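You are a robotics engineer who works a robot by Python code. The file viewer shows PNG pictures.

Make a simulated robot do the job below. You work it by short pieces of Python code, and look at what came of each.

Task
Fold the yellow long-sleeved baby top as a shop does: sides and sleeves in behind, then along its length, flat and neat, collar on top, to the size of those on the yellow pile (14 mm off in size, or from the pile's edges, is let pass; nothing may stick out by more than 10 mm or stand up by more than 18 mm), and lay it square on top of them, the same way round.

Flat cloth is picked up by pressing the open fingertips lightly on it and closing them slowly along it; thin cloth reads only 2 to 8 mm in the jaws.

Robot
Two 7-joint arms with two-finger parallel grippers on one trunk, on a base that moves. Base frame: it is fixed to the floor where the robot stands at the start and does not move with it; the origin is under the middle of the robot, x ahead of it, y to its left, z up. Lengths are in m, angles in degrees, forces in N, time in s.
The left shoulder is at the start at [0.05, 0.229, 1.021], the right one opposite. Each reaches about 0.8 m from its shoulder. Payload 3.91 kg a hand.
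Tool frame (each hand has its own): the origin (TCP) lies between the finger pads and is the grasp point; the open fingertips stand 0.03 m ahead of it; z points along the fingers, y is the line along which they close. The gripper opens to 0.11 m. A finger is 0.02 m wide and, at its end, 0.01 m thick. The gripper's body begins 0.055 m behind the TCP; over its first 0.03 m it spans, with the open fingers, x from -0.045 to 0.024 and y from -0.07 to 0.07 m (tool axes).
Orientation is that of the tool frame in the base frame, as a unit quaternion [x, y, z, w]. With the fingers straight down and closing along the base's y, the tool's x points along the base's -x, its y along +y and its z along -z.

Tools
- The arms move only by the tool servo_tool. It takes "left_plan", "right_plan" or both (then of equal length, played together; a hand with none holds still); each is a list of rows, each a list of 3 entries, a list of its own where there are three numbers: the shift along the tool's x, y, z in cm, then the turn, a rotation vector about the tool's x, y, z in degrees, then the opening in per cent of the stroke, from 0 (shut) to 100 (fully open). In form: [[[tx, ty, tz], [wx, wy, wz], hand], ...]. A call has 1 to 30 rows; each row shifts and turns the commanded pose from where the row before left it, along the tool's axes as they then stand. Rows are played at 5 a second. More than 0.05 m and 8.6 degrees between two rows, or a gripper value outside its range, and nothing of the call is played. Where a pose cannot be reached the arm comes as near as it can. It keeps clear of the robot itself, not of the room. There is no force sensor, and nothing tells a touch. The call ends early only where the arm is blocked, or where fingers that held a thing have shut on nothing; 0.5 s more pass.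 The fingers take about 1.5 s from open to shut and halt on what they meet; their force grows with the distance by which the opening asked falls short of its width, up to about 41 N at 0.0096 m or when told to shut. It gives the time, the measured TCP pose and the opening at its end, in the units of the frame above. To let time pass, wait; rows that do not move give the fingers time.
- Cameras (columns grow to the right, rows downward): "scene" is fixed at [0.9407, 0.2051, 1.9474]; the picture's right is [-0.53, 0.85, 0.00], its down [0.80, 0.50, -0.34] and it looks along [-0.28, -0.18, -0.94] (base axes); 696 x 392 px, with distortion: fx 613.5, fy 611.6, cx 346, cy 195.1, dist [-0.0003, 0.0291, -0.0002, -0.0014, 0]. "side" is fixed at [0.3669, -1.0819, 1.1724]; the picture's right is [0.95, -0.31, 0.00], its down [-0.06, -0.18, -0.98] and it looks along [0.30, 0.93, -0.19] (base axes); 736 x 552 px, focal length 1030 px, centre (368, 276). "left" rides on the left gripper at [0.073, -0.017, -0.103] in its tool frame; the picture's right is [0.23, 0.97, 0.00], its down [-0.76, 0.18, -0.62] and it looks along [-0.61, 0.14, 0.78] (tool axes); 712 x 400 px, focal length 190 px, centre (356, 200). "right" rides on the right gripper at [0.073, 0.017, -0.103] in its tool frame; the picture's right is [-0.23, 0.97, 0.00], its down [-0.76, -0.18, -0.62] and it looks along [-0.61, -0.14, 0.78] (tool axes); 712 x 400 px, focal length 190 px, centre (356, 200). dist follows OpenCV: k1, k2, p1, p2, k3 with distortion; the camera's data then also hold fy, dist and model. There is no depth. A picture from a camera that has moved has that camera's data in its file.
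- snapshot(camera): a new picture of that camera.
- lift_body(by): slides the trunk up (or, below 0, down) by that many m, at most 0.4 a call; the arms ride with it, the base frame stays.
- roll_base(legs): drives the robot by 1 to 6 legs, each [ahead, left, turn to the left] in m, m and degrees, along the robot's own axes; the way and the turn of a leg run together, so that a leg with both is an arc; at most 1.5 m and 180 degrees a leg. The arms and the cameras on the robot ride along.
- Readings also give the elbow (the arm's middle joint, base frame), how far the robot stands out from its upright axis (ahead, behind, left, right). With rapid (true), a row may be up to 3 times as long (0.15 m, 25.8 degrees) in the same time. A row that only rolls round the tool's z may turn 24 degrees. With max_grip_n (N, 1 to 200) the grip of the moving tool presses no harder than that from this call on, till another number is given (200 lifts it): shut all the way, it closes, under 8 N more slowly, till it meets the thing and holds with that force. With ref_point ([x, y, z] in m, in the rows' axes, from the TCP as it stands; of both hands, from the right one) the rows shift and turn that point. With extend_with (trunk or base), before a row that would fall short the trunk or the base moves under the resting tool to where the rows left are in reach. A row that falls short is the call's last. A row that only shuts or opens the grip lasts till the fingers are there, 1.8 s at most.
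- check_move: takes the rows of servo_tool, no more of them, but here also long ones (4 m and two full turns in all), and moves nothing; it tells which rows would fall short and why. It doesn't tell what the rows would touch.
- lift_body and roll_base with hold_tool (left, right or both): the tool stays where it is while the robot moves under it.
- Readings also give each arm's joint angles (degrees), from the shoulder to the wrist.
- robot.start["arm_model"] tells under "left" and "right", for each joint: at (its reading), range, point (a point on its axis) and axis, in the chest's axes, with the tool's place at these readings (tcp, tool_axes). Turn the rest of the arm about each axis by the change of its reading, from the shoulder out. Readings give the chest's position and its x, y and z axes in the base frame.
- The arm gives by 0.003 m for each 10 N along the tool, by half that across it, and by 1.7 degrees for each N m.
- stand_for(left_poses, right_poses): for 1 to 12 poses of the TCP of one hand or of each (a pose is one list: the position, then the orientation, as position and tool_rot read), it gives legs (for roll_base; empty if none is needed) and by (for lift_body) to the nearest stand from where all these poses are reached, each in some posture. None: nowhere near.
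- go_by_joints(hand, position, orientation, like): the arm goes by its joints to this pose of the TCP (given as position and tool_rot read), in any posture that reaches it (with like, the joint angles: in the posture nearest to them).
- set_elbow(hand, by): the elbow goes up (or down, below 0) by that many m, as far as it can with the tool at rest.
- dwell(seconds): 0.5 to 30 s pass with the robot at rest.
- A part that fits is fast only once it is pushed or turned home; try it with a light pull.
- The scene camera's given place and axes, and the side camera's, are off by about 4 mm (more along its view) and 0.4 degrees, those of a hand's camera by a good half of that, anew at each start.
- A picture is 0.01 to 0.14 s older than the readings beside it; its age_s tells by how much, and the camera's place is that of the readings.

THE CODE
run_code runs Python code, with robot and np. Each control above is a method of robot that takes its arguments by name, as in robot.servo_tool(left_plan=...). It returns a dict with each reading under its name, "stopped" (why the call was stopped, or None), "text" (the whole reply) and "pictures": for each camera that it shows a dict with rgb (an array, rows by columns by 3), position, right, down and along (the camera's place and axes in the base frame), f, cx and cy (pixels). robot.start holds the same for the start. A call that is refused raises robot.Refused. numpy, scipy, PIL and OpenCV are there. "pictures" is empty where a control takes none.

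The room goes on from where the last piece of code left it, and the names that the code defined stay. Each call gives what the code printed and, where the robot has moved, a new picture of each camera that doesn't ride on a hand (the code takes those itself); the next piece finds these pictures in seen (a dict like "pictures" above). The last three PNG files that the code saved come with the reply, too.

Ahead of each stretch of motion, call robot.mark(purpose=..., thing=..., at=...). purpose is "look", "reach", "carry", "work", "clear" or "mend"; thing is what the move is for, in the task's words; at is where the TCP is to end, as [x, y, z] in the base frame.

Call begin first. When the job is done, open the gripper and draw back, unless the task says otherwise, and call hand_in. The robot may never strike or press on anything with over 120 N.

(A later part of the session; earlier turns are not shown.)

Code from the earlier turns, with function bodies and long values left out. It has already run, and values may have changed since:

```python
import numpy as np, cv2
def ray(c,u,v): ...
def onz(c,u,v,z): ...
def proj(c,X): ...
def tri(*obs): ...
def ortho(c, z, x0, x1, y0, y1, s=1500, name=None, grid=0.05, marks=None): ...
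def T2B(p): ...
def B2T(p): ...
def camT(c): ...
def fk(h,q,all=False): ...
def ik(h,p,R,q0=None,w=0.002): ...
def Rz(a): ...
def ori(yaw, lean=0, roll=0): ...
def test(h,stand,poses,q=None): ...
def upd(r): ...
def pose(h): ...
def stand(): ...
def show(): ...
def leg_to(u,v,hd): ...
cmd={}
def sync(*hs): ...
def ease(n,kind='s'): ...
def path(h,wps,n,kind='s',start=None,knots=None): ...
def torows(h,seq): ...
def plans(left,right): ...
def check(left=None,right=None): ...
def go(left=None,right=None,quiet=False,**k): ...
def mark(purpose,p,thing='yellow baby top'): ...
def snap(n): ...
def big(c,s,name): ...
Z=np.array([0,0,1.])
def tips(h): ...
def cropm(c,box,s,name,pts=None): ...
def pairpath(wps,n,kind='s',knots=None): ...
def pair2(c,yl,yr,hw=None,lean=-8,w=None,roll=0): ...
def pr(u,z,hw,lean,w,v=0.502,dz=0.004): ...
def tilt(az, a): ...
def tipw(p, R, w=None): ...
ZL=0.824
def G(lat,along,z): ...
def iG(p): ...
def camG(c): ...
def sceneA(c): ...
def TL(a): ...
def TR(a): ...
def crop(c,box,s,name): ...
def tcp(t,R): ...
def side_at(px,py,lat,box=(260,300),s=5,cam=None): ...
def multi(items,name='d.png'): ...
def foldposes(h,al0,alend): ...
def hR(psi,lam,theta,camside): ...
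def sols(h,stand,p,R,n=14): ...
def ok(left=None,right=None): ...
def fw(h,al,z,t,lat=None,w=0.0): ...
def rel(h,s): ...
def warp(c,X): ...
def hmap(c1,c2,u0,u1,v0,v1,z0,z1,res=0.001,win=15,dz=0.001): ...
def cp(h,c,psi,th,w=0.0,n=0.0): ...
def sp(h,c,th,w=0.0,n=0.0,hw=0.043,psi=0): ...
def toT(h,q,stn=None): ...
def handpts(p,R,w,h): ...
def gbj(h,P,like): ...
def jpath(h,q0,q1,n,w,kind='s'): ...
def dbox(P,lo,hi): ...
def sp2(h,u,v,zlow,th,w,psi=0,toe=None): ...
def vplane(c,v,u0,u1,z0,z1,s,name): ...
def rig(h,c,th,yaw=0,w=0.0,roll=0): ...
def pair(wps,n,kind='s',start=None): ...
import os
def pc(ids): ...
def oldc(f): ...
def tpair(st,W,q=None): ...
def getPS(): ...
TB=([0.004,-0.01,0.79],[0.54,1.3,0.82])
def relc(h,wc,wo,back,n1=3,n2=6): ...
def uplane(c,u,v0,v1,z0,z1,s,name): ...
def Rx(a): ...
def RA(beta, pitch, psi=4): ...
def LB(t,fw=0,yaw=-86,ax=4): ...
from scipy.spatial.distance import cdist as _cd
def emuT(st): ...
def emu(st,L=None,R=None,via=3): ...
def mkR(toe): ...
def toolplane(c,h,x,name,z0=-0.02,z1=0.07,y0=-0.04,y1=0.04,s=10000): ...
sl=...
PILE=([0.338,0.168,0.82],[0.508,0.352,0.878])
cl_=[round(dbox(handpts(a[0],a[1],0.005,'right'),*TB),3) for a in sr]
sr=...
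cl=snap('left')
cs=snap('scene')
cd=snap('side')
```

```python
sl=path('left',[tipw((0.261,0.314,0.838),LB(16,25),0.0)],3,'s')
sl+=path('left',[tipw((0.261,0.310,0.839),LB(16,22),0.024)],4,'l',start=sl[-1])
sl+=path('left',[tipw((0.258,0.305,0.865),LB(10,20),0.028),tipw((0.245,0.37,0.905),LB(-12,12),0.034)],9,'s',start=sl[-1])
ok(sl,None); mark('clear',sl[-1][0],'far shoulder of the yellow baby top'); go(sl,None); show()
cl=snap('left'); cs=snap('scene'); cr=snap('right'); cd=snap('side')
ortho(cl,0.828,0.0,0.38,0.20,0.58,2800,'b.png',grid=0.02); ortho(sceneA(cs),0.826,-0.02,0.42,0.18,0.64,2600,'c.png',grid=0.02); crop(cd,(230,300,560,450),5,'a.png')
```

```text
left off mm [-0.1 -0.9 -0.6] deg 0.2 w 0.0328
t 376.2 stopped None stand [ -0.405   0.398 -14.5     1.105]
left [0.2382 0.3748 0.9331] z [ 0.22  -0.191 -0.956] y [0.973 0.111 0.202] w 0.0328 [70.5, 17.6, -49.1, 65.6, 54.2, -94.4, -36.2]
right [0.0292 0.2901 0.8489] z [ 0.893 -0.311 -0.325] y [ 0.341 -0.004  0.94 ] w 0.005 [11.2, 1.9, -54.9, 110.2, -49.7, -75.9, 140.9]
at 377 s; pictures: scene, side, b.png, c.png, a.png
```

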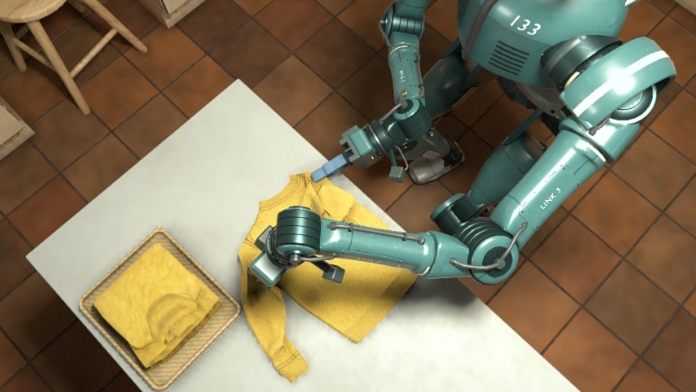

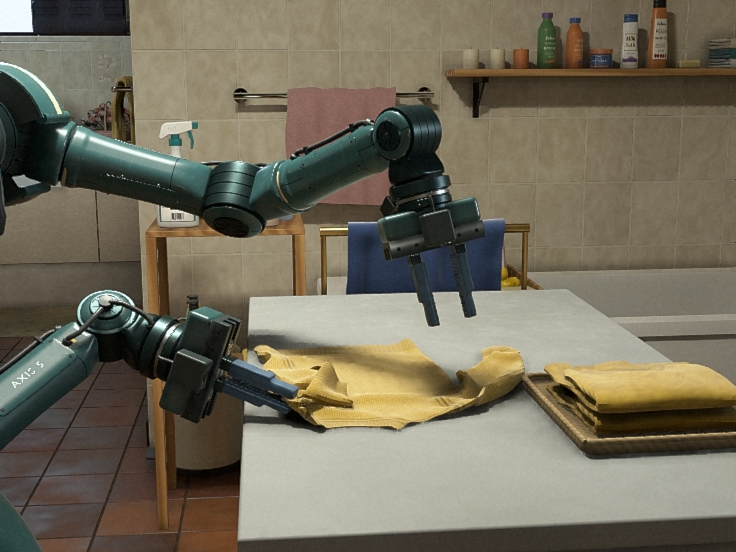

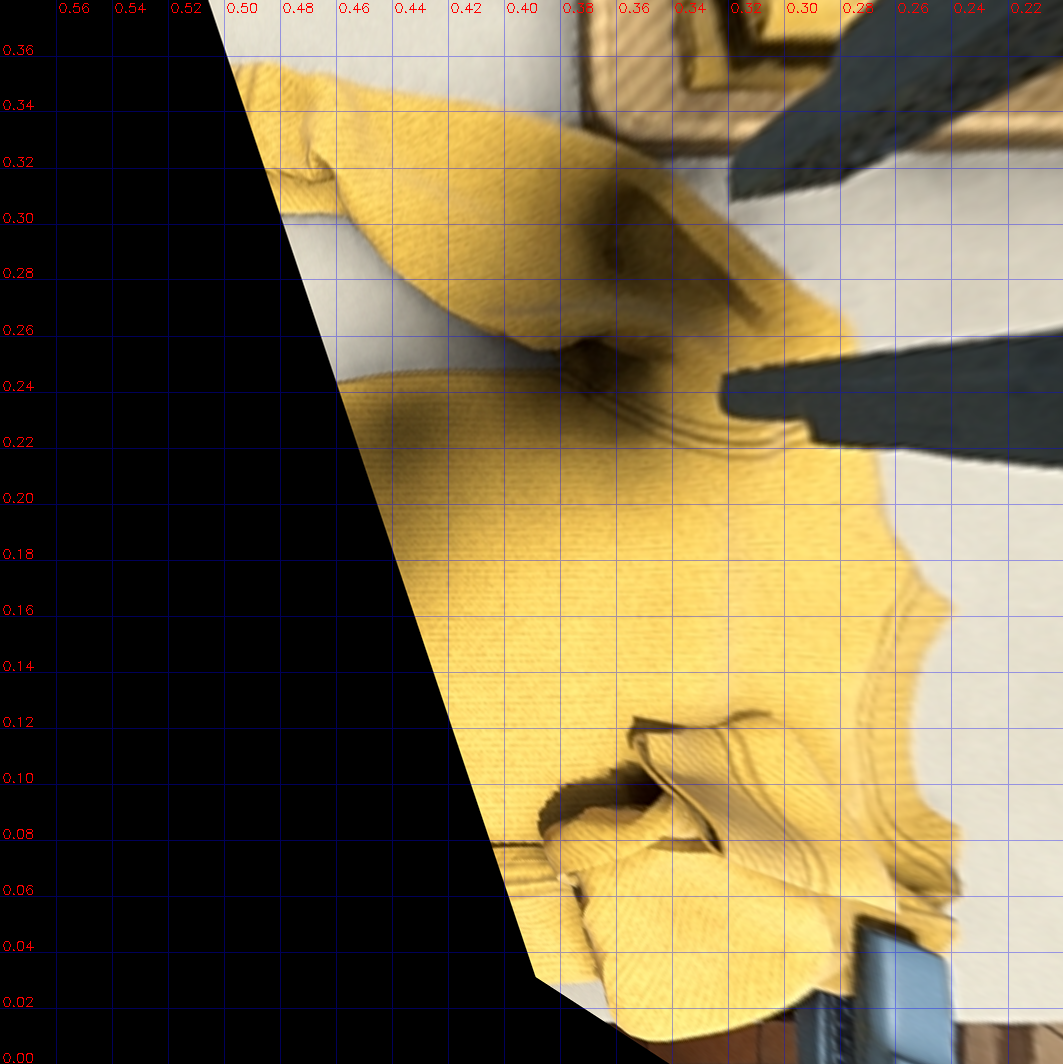

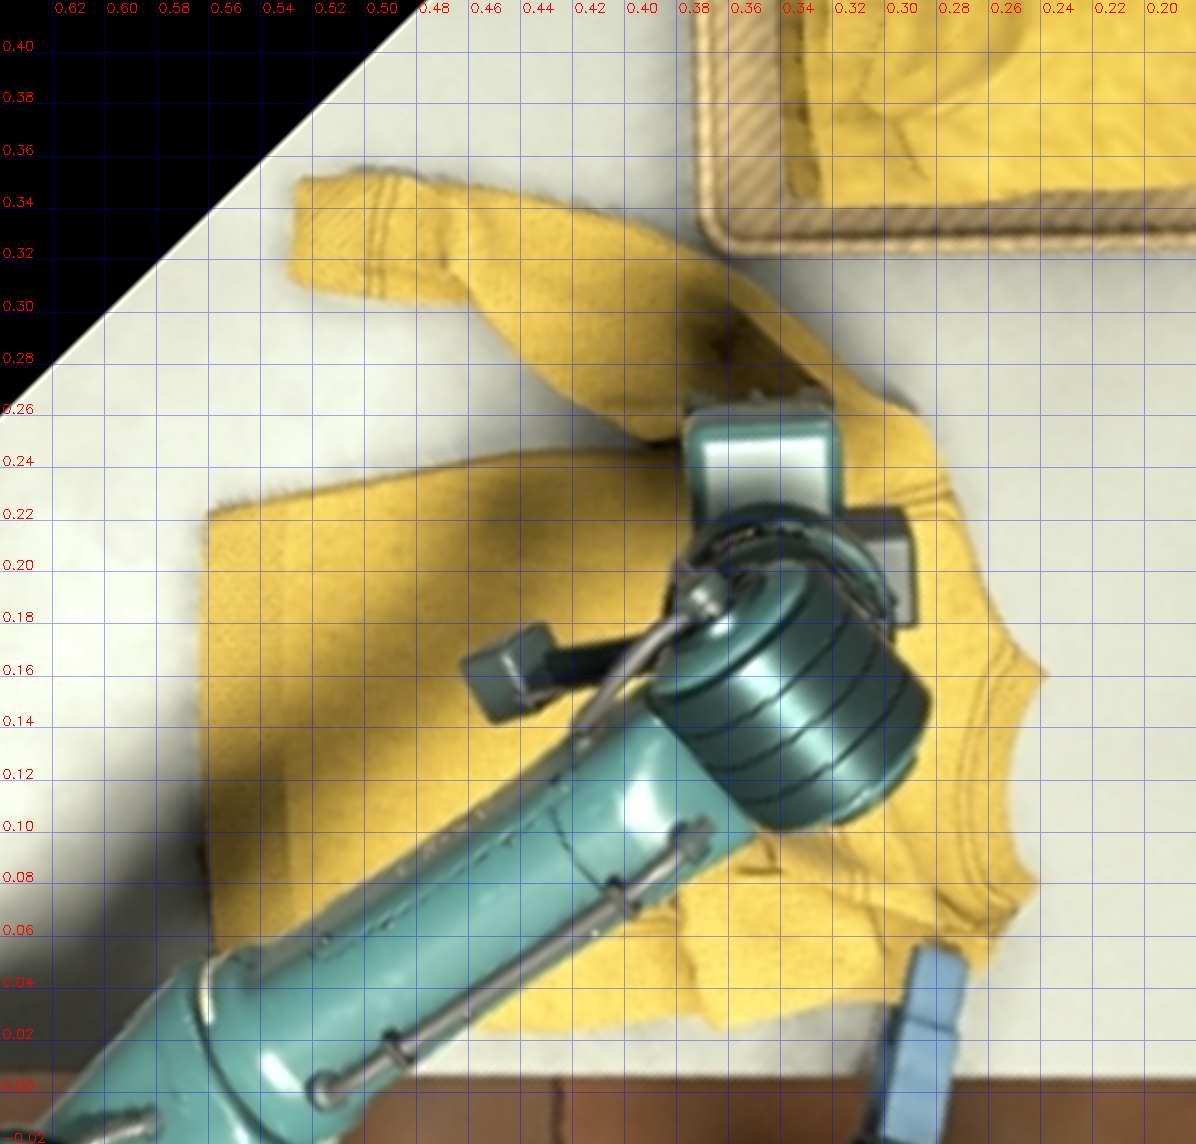

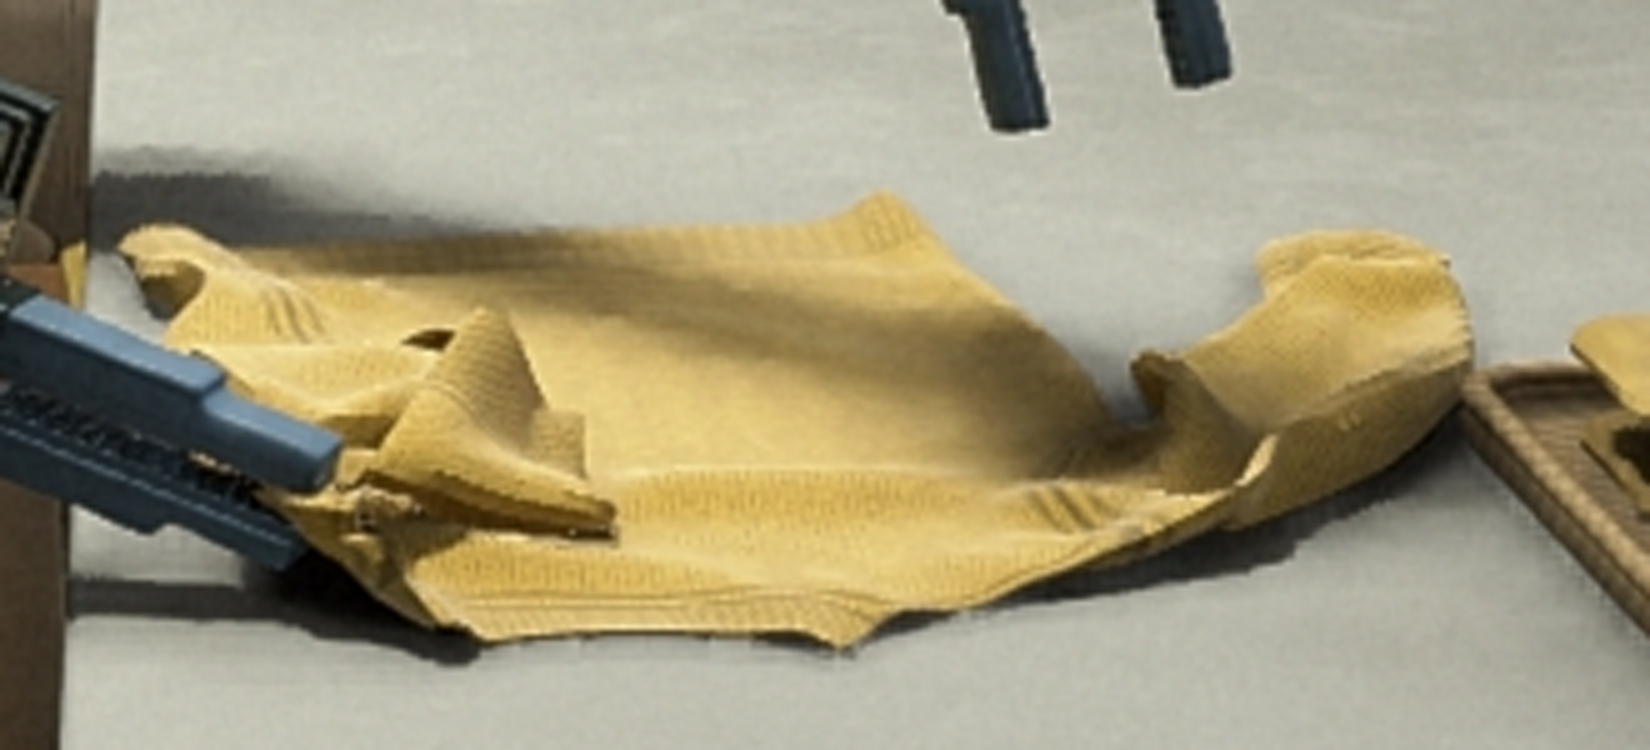

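```python
P1=(0.243,0.337)
sl=path('left',[tipw((P1[0],P1[1]+0.003,0.862),LB(-8,3),0.036),tipw((P1[0],P1[1],ZL+0.003),LB(-6,0),0.036)],8,'s')
sl+=path('left',[tipw((P1[0],P1[1],ZL+0.003),LB(-6,0),0.0)],9,'l',start=sl[-1])
ok(sl,None); mark('reach',sl[-1][0],'far side of the yellow baby top'); go(sl,None); show()
cl=snap('left'); cs=snap('scene'); cd=snap('side')
big(cl,2,'b.png'); crop(cd,(230,300,560,450),5,'a.png')
```

```text
left off mm [-0.8 -0.1 -0.5] deg 0.1 w 0.0029
t 392.2 stopped None stand [ -0.405   0.398 -14.5     1.105]
left [0.242  0.34   0.8563] z [ 0.009 -0.104 -0.995] y [0.997 0.071 0.002] w 0.0029 [74.6, 1.8, -52.1, 31.4, 54.6, -90.4, -48.6]
right [0.0292 0.2902 0.849 ] z [ 0.893 -0.311 -0.325] y [ 0.341 -0.004  0.94 ] w 0.005 [11.2, 1.8, -54.9, 110.2, -49.7, -75.9, 140.9]
at 393 s; pictures: scene, side, b.png, a.png
```

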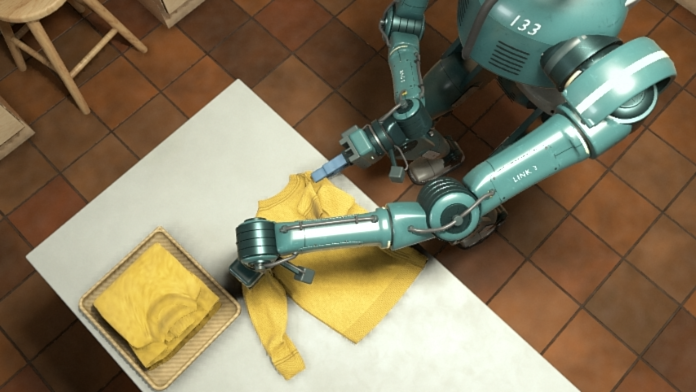

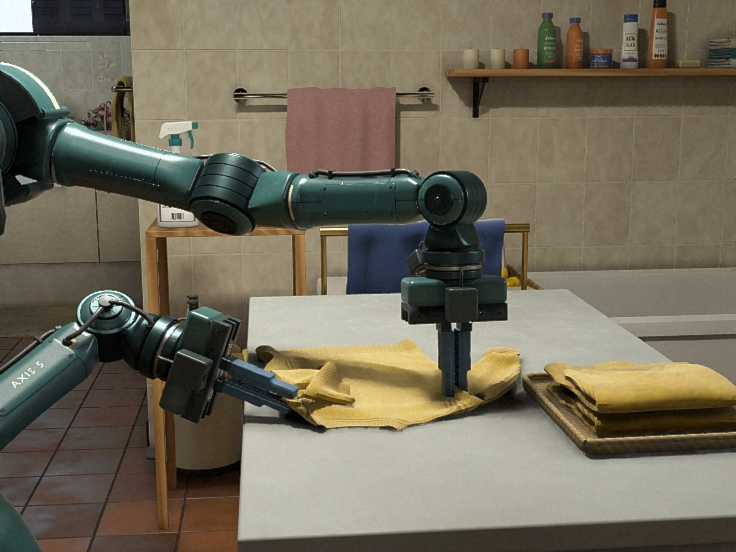

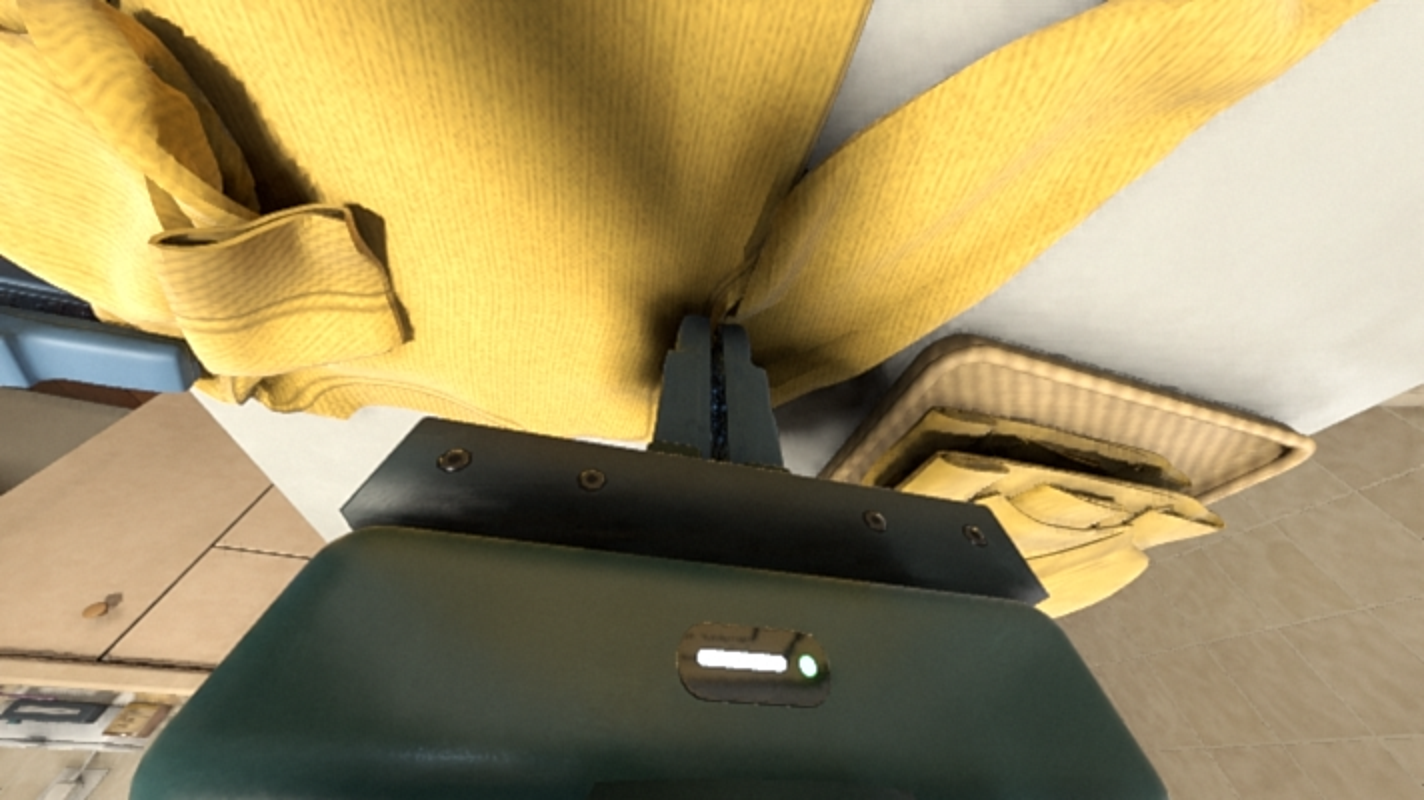

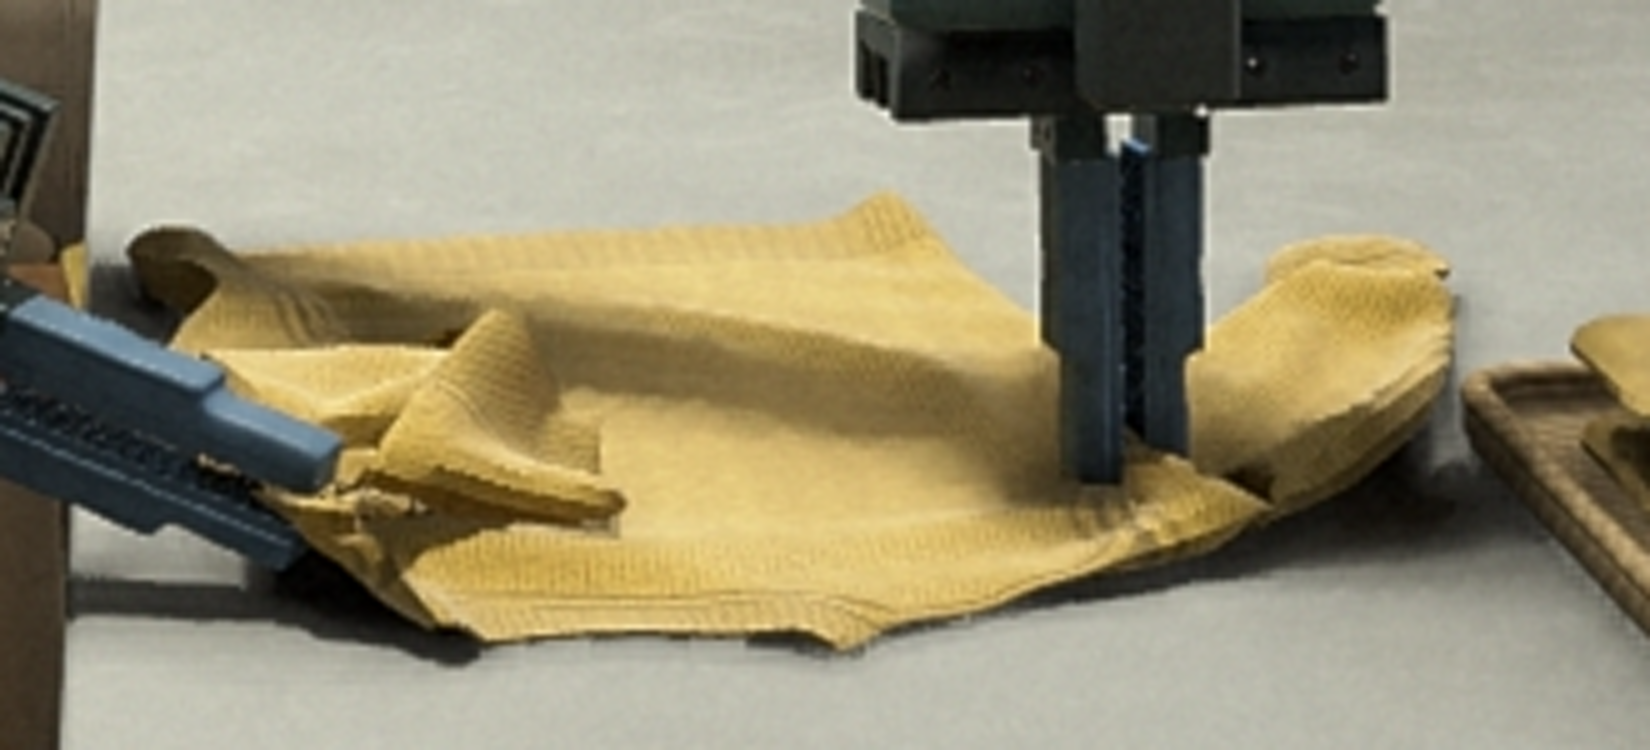

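```python
sl=path('left',[tipw((0.232,0.336,ZL+0.026),LB(-6,5),0.0),tipw((0.195,0.334,ZL+0.043),LB(-6,14),0.0),tipw((0.157,0.332,ZL+0.036),LB(-6,21),0.0),tipw((0.138,0.331,ZL+0.022),LB(-6,25),0.0)],14,'s')
print(min(_cd(handpts(a[0],a[1],0.003,'left'),handpts(cmd['right'][0],cmd['right'][1],0.005,'right')).min() for a in sl))
ok(sl,None); mark('work',sl[-1][0],'far side of the yellow baby top'); go(sl,None); show()
cl=snap('left'); cs=snap('scene'); cd=snap('side')
big(cl,2,'b.png'); crop(cd,(230,300,560,450),5,'a.png'); ortho(sceneA(cs),0.83,-0.02,0.38,0.20,0.60,2800,'c.png',grid=0.02)
```

```text
0.012314573272092373
left off mm [-0.3 -0.1 -0.4] deg 0.2 w 0.0034
t 395.7 stopped None stand [ -0.405   0.398 -14.5     1.104]
left [0.1249 0.3329 0.8726] z [ 0.429 -0.068 -0.901] y [0.901 0.109 0.42 ] w 0.0034 [58.9, 18.8, -61.3, 96.3, 36.7, -98.5, -10.9]
right [0.0292 0.2903 0.849 ] z [ 0.893 -0.311 -0.325] y [ 0.341 -0.004  0.94 ] w 0.005 [11.3, 1.8, -54.9, 110.3, -49.7, -76.0, 140.7]
at 397 s; pictures: scene, side, b.png, a.png, c.png
```

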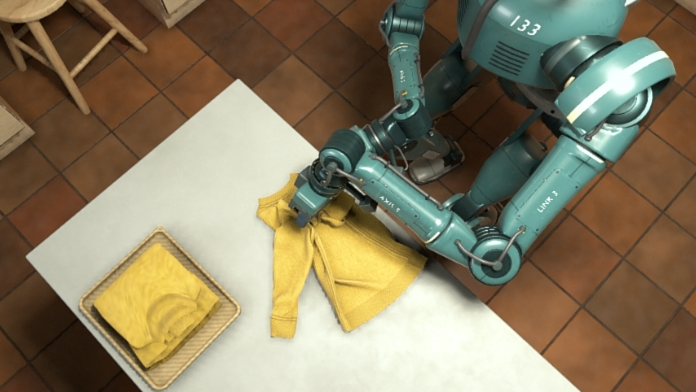

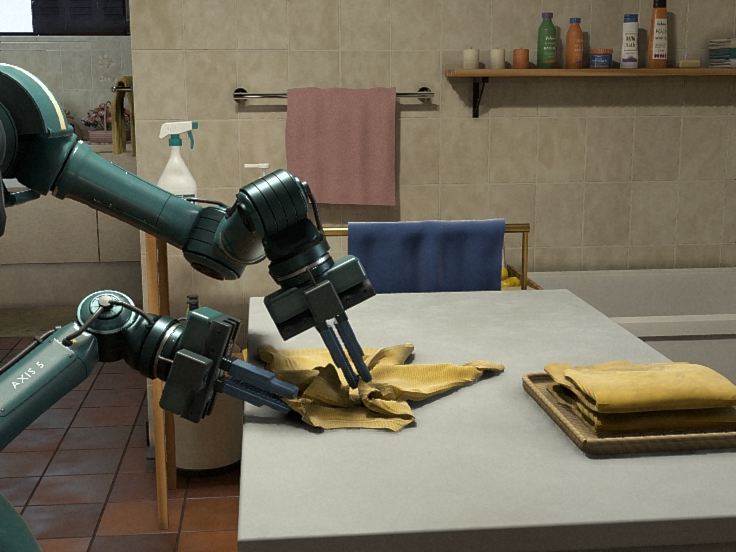

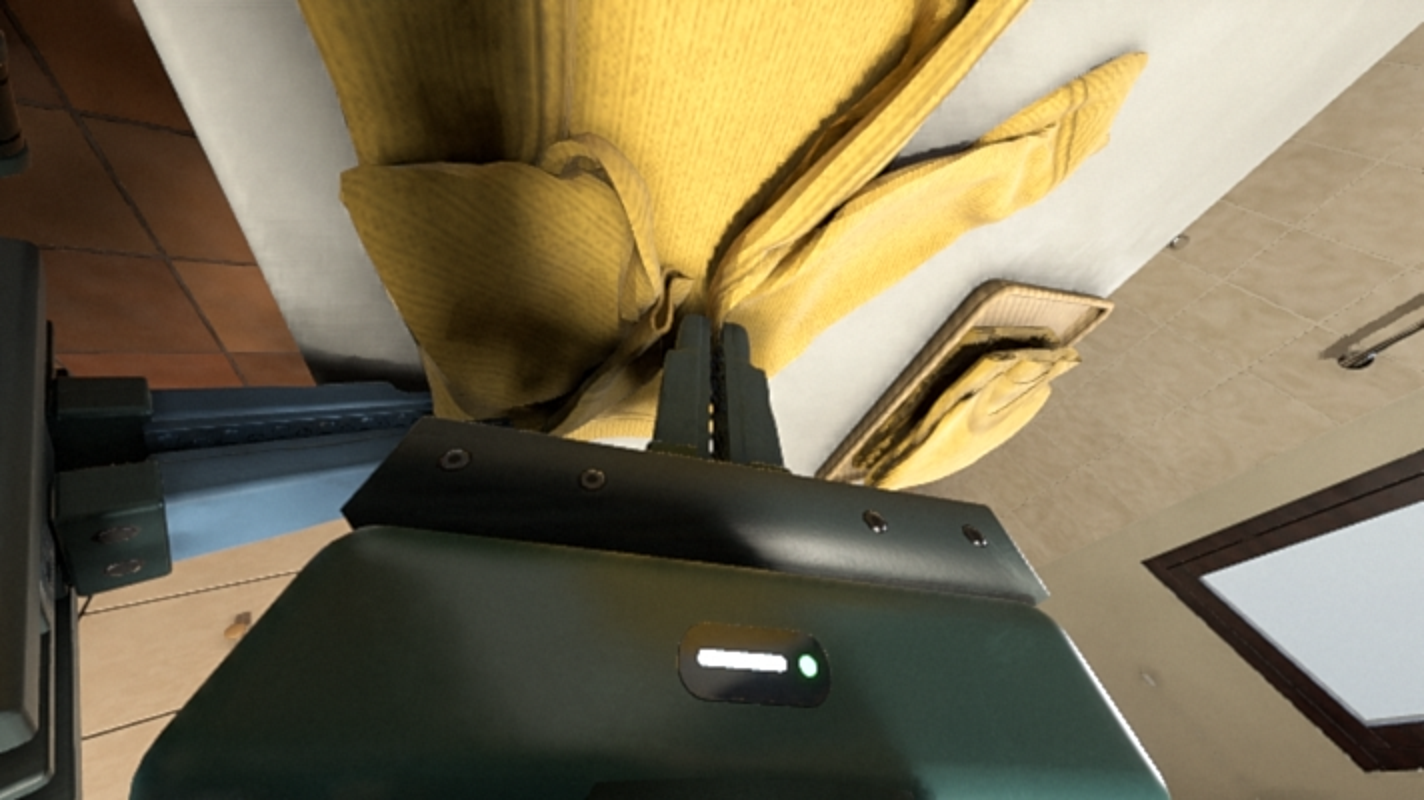

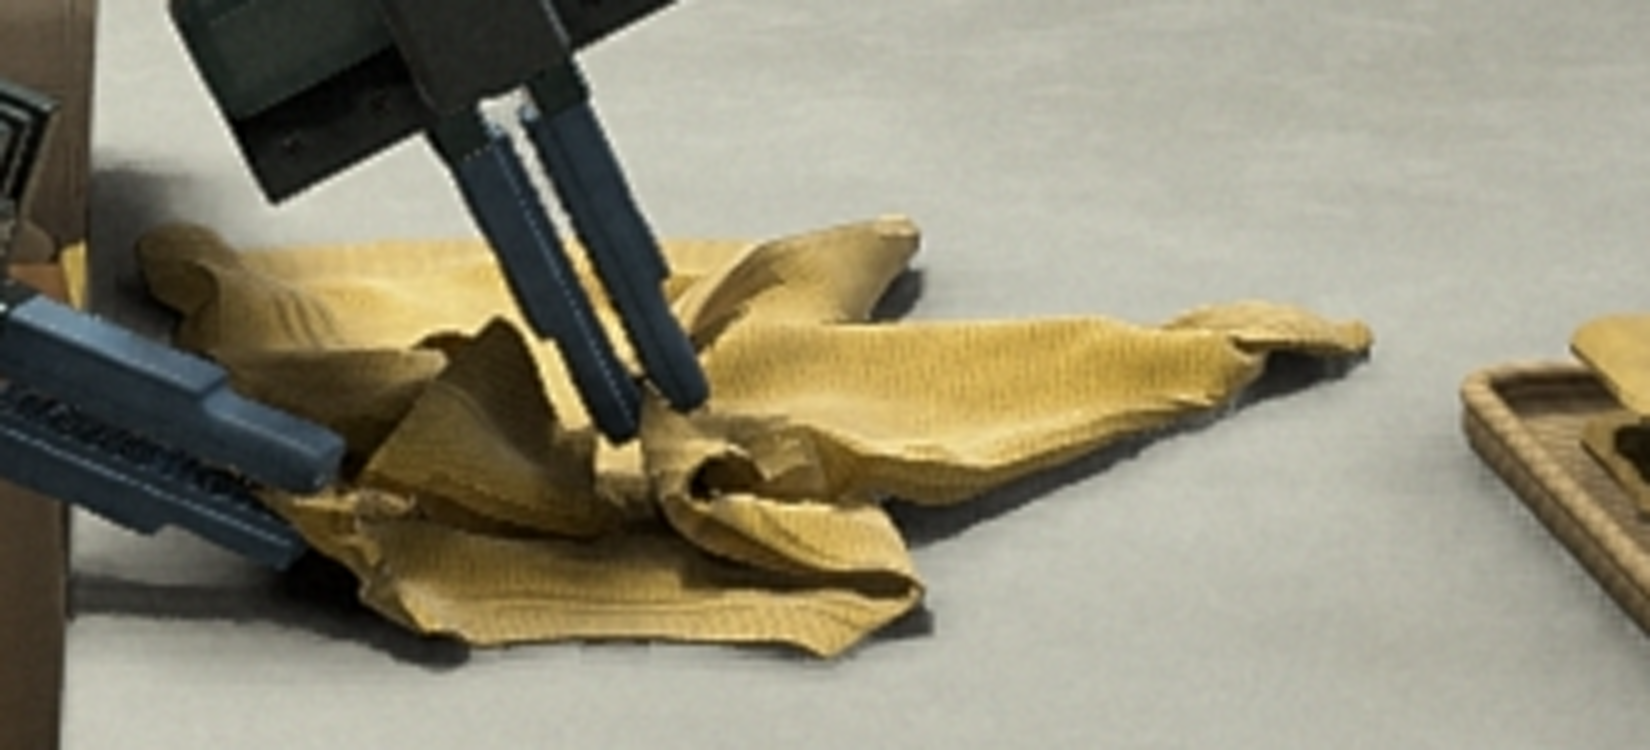

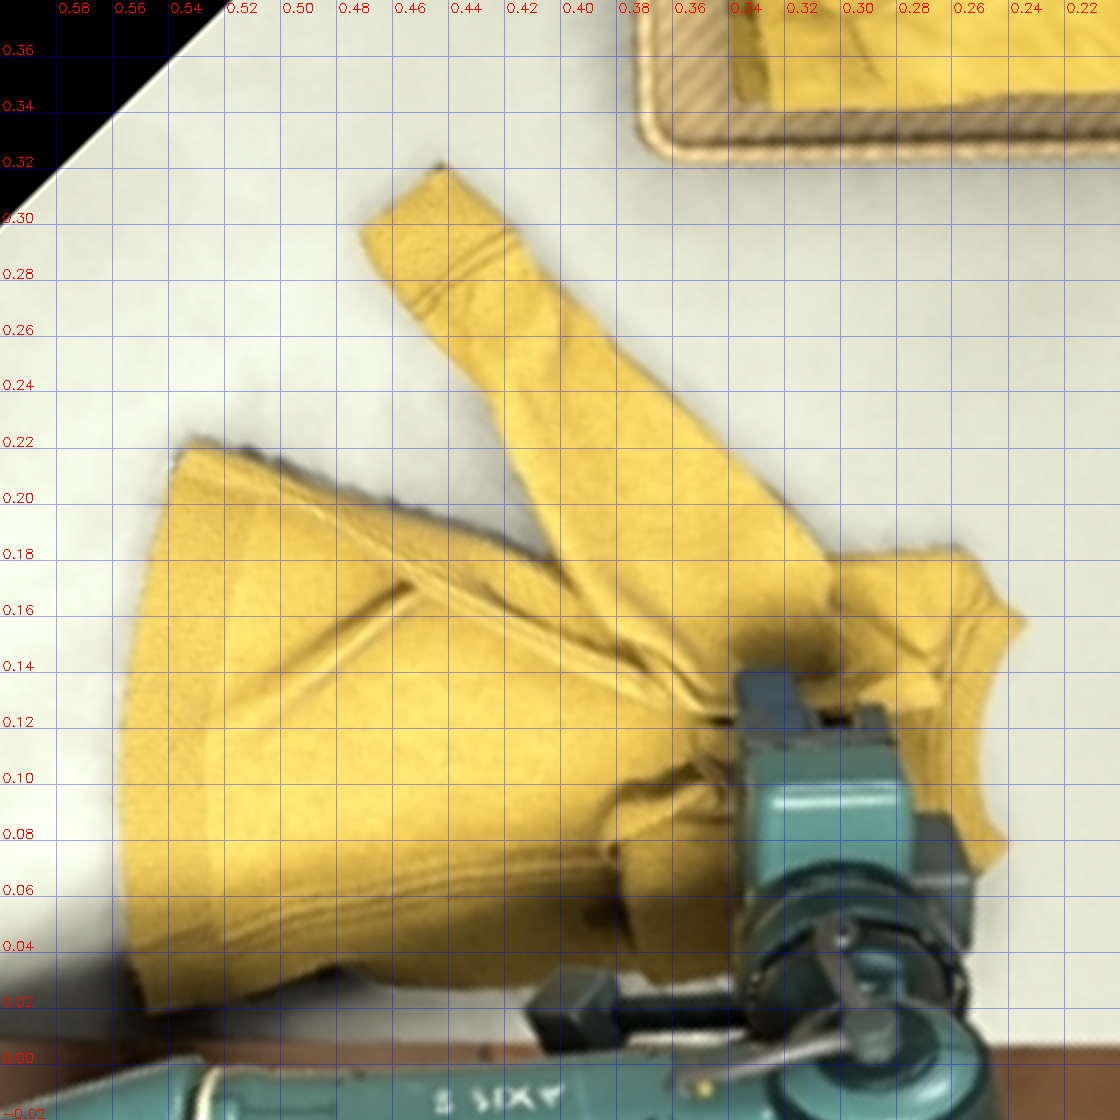

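```python
sl=path('left',[tipw((0.150,0.335,ZL+0.013),LB(-6,25),0.0)],4,'s')
sl+=path('left',[tipw((0.141,0.335,ZL+0.012),LB(-6,23),0.020)],4,'l',start=sl[-1])
sl+=path('left',[tipw((0.136,0.338,ZL+0.04),LB(-8,17),0.022),tipw((0.165,0.43,ZL+0.07),LB(-6,6),0.03),tipw((0.203,0.505,ZL+0.058),LB(-4,0,-70,20),0.034)],13,'s',start=sl[-1])
ok(sl,None); mark('reach',(0.21,0.52,0.86),'far hem corner of the yellow baby top'); go(sl,None); show()
cl=snap('left'); cs=snap('scene'); cd=snap('side')
big(cl,2,'b.png'); crop(cd,(230,300,560,450),5,'a.png'); ortho(sceneA(cs),0.83,-0.02,0.38,0.20,0.60,2800,'c.png',grid=0.02)
```

```text
left off mm [-1.3 -1.  -1.1] deg 0.2 w 0.0321
t 406.1 stopped None stand [ -0.405   0.398 -14.5     1.105]
left [0.201  0.506  0.9108] z [ 0.021 -0.069 -0.997] y [ 0.939  0.343 -0.004] w 0.0321 [66.6, 34.9, -50.4, 76.2, 66.1, -105.1, -24.7]
right [0.0292 0.2903 0.8489] z [ 0.893 -0.311 -0.325] y [ 0.341 -0.004  0.94 ] w 0.005 [11.2, 1.8, -54.9, 110.2, -49.7, -75.9, 140.9]
at 406 s; pictures: scene, side, b.png, a.png, c.png
```

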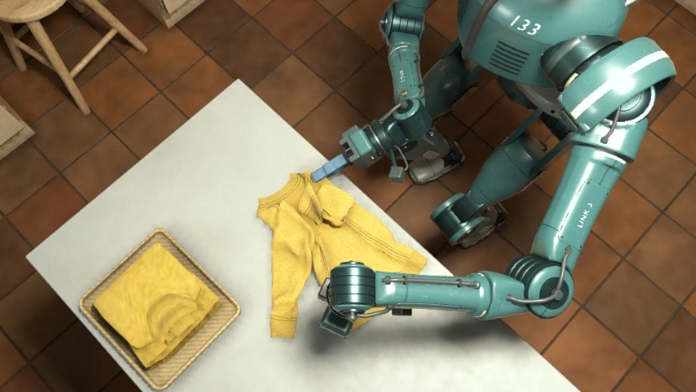

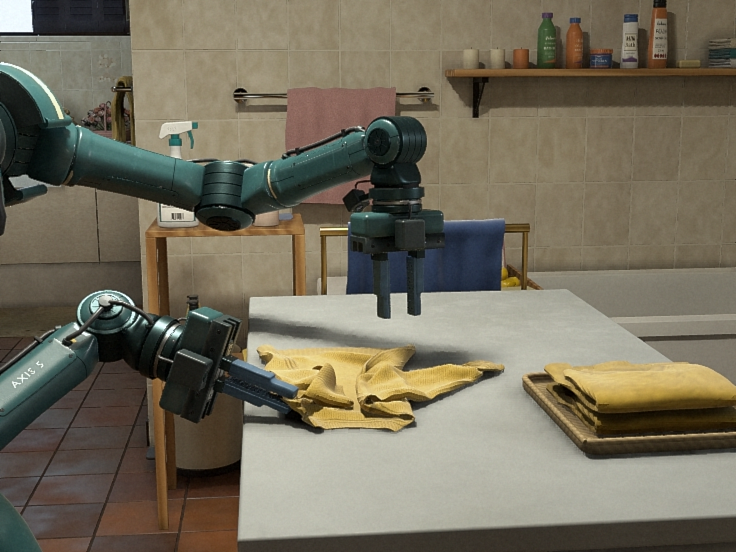

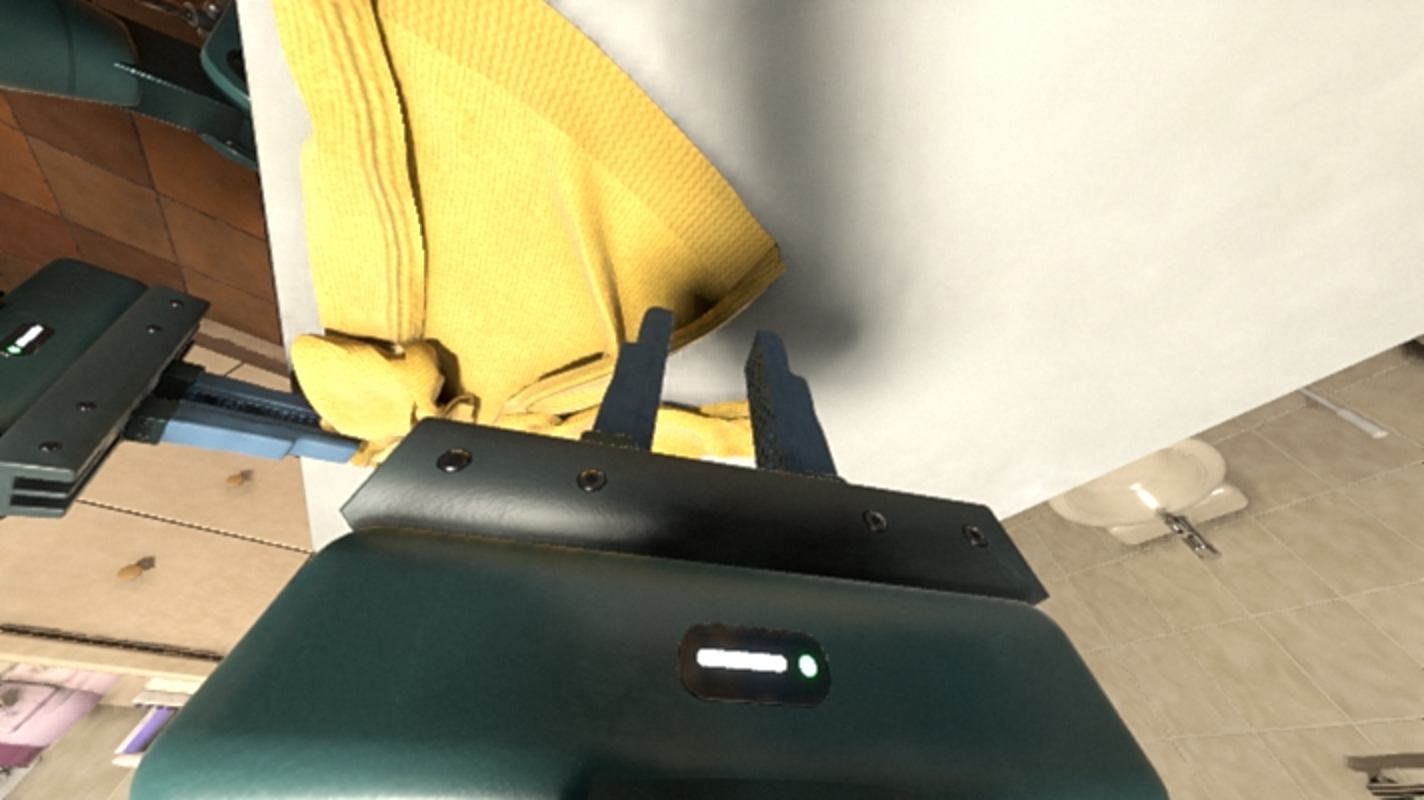

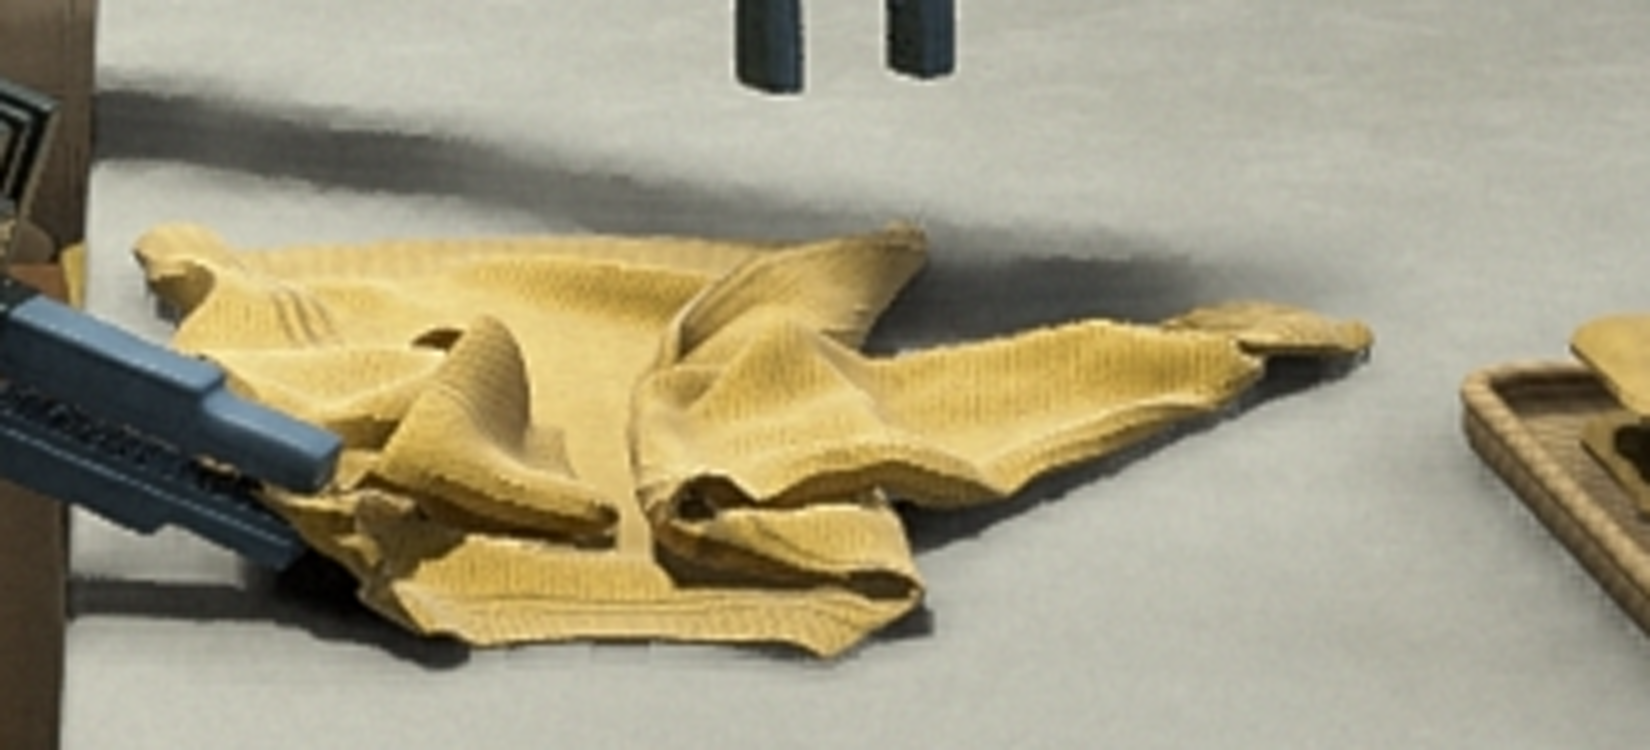

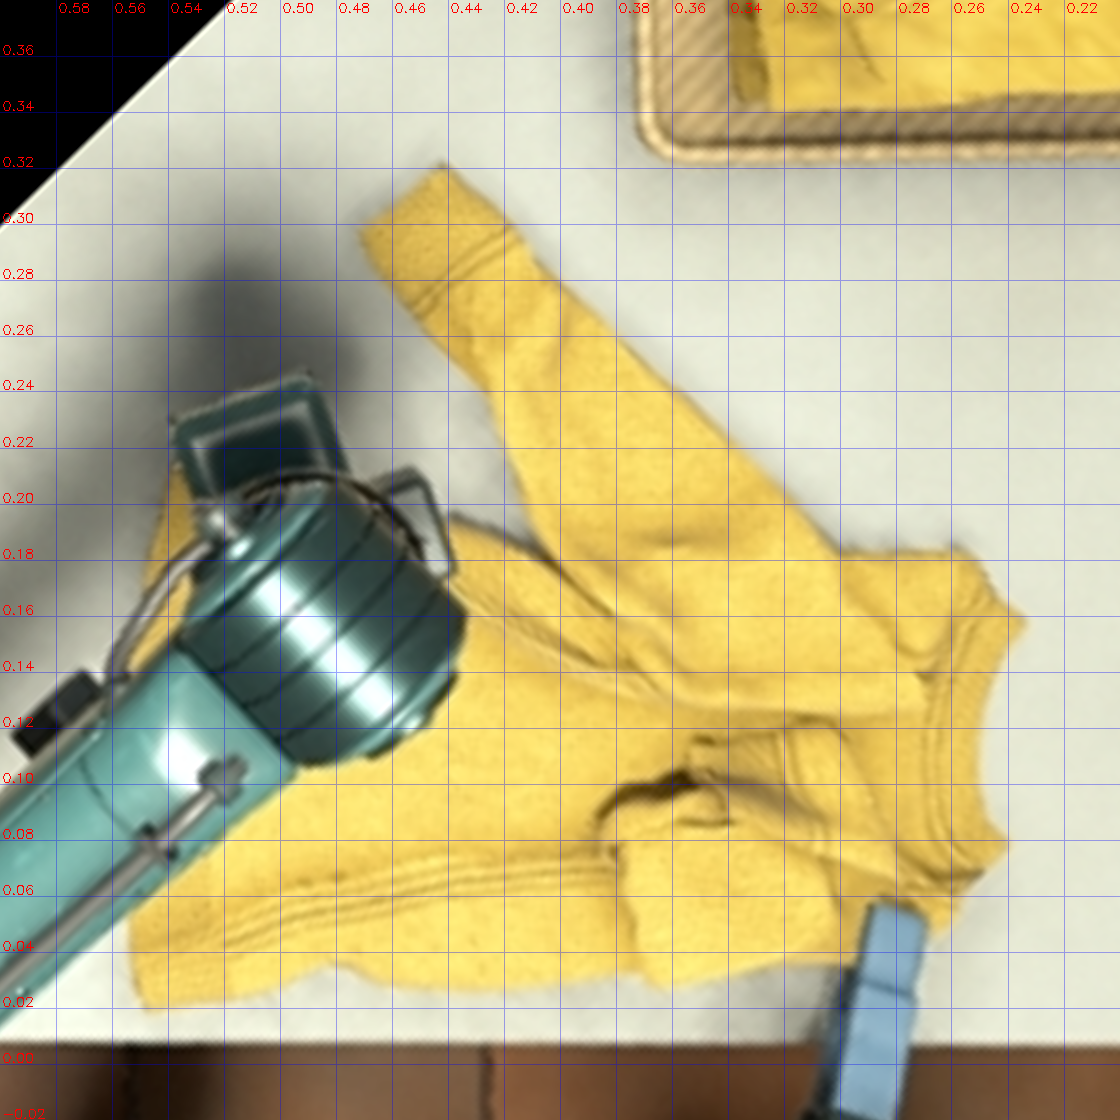

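```python
csp=oldc(sorted(f for f in os.listdir('pics') if f.endswith('_scene.png'))[-3])
for a in[(778/2,245/2),(784/2,267/2)]:
    print([np.round(onz(cl,*a,z),4) for z in(0.824,0.832,0.84)])
print(tri((cl,781/2,255/2),(cd,230+915/5,300+232/5)))
ortho(cl,0.832,0.08,0.26,0.42,0.58,5000,'a.png',grid=0.01); crop(cd,(360,330,430,375),14,'b.png')
```

```text
[array([0.217 , 0.5355, 0.824 ]), array([0.2144, 0.5373, 0.832 ]), array([0.2118, 0.5391, 0.84  ])]
[array([0.2264, 0.5288, 0.824 ]), array([0.2234, 0.5309, 0.832 ]), array([0.2204, 0.533 , 0.84  ])]
(array([0.21712456, 0.53400544, 0.82860366]), [0.0024389533884304772, 0.0024389533884304985])
at 406 s; pictures: a.png, b.png
```

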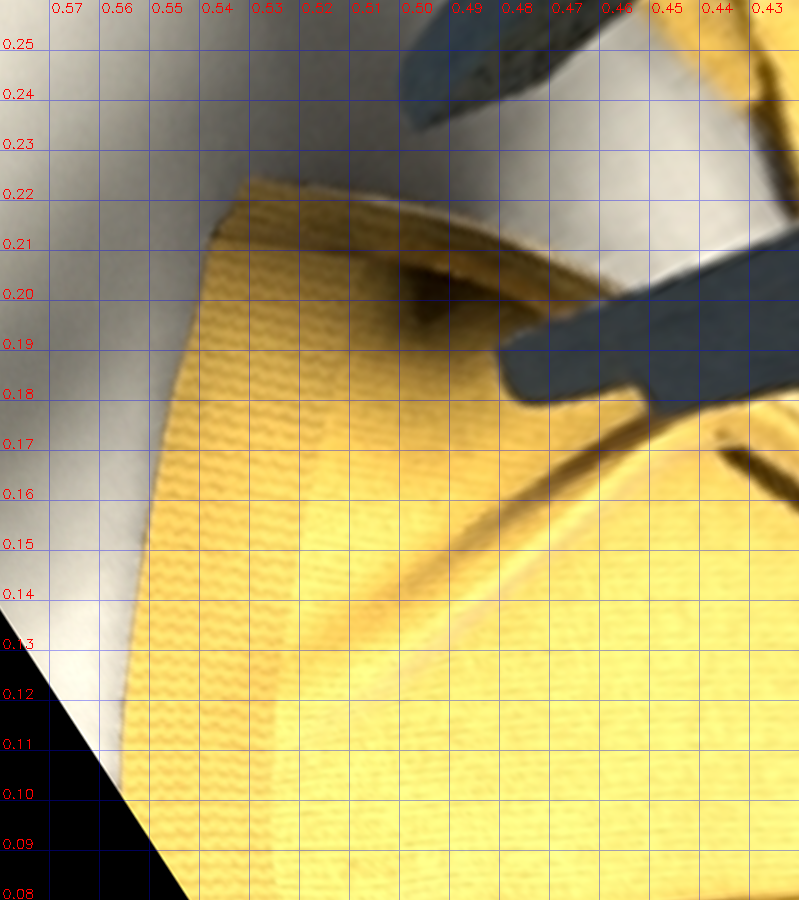

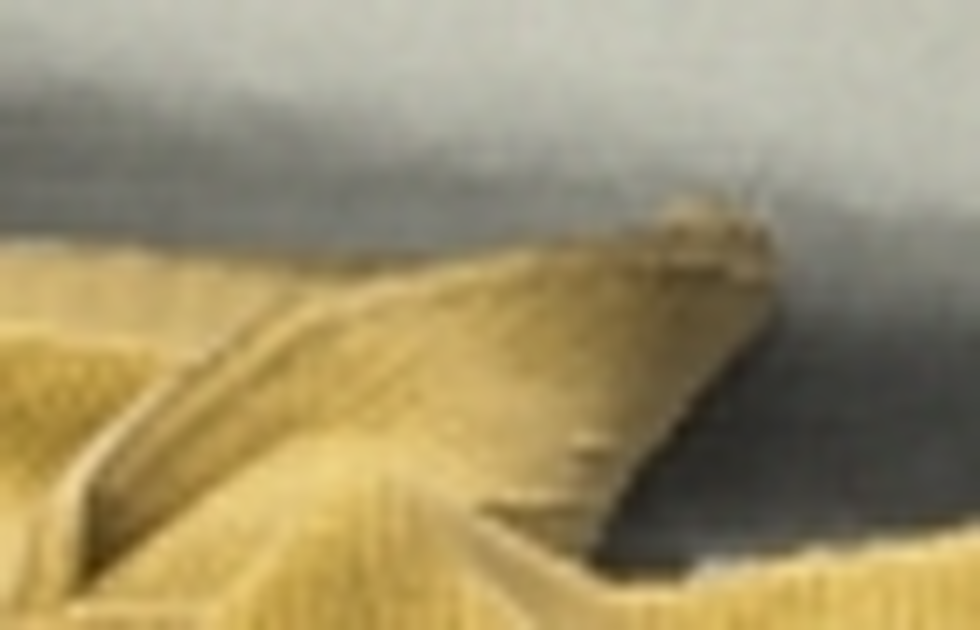

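```python
Rp=LB(0,0,-80,10); d=Rz(10)@np.array([1.,0,0])
pin=np.array([0.200,0.5205,ZL+0.002])
sl=path('left',[tipw(pin+d*0.016+Z*0.022,Rp,0.032),tipw(pin+d*0.016,Rp,0.032)],7,'s')
sl+=path('left',[tipw(pin+d*0.0015,Rp,0.003)],8,'l',start=sl[-1]); sl+=[(sl[-1][0],Rp,0.0)]
ok(sl,None); go(sl,None); show()
cl=snap('left'); cd=snap('side')
crop(cl,(200,20,500,230),4,'b.png'); crop(cd,(340,310,440,385),10,'a.png')
```

```text
left off mm [-1.2 -1.4 -0.3] deg 0.2 w 0.0032
t 410.1 stopped None stand [ -0.405   0.398 -14.5     1.105]
left [0.2003 0.5193 0.8557] z [ 0.001 -0.003 -1.   ] y [0.985 0.172 0.   ] w 0.0032 [62.9, 35.3, -54.1, 74.0, 63.3, -101.1, -36.6]
right [0.0291 0.2902 0.849 ] z [ 0.893 -0.311 -0.325] y [ 0.341 -0.004  0.94 ] w 0.005 [11.2, 1.8, -54.9, 110.2, -49.7, -75.9, 140.9]
at 411 s; pictures: scene, side, b.png, a.png
```

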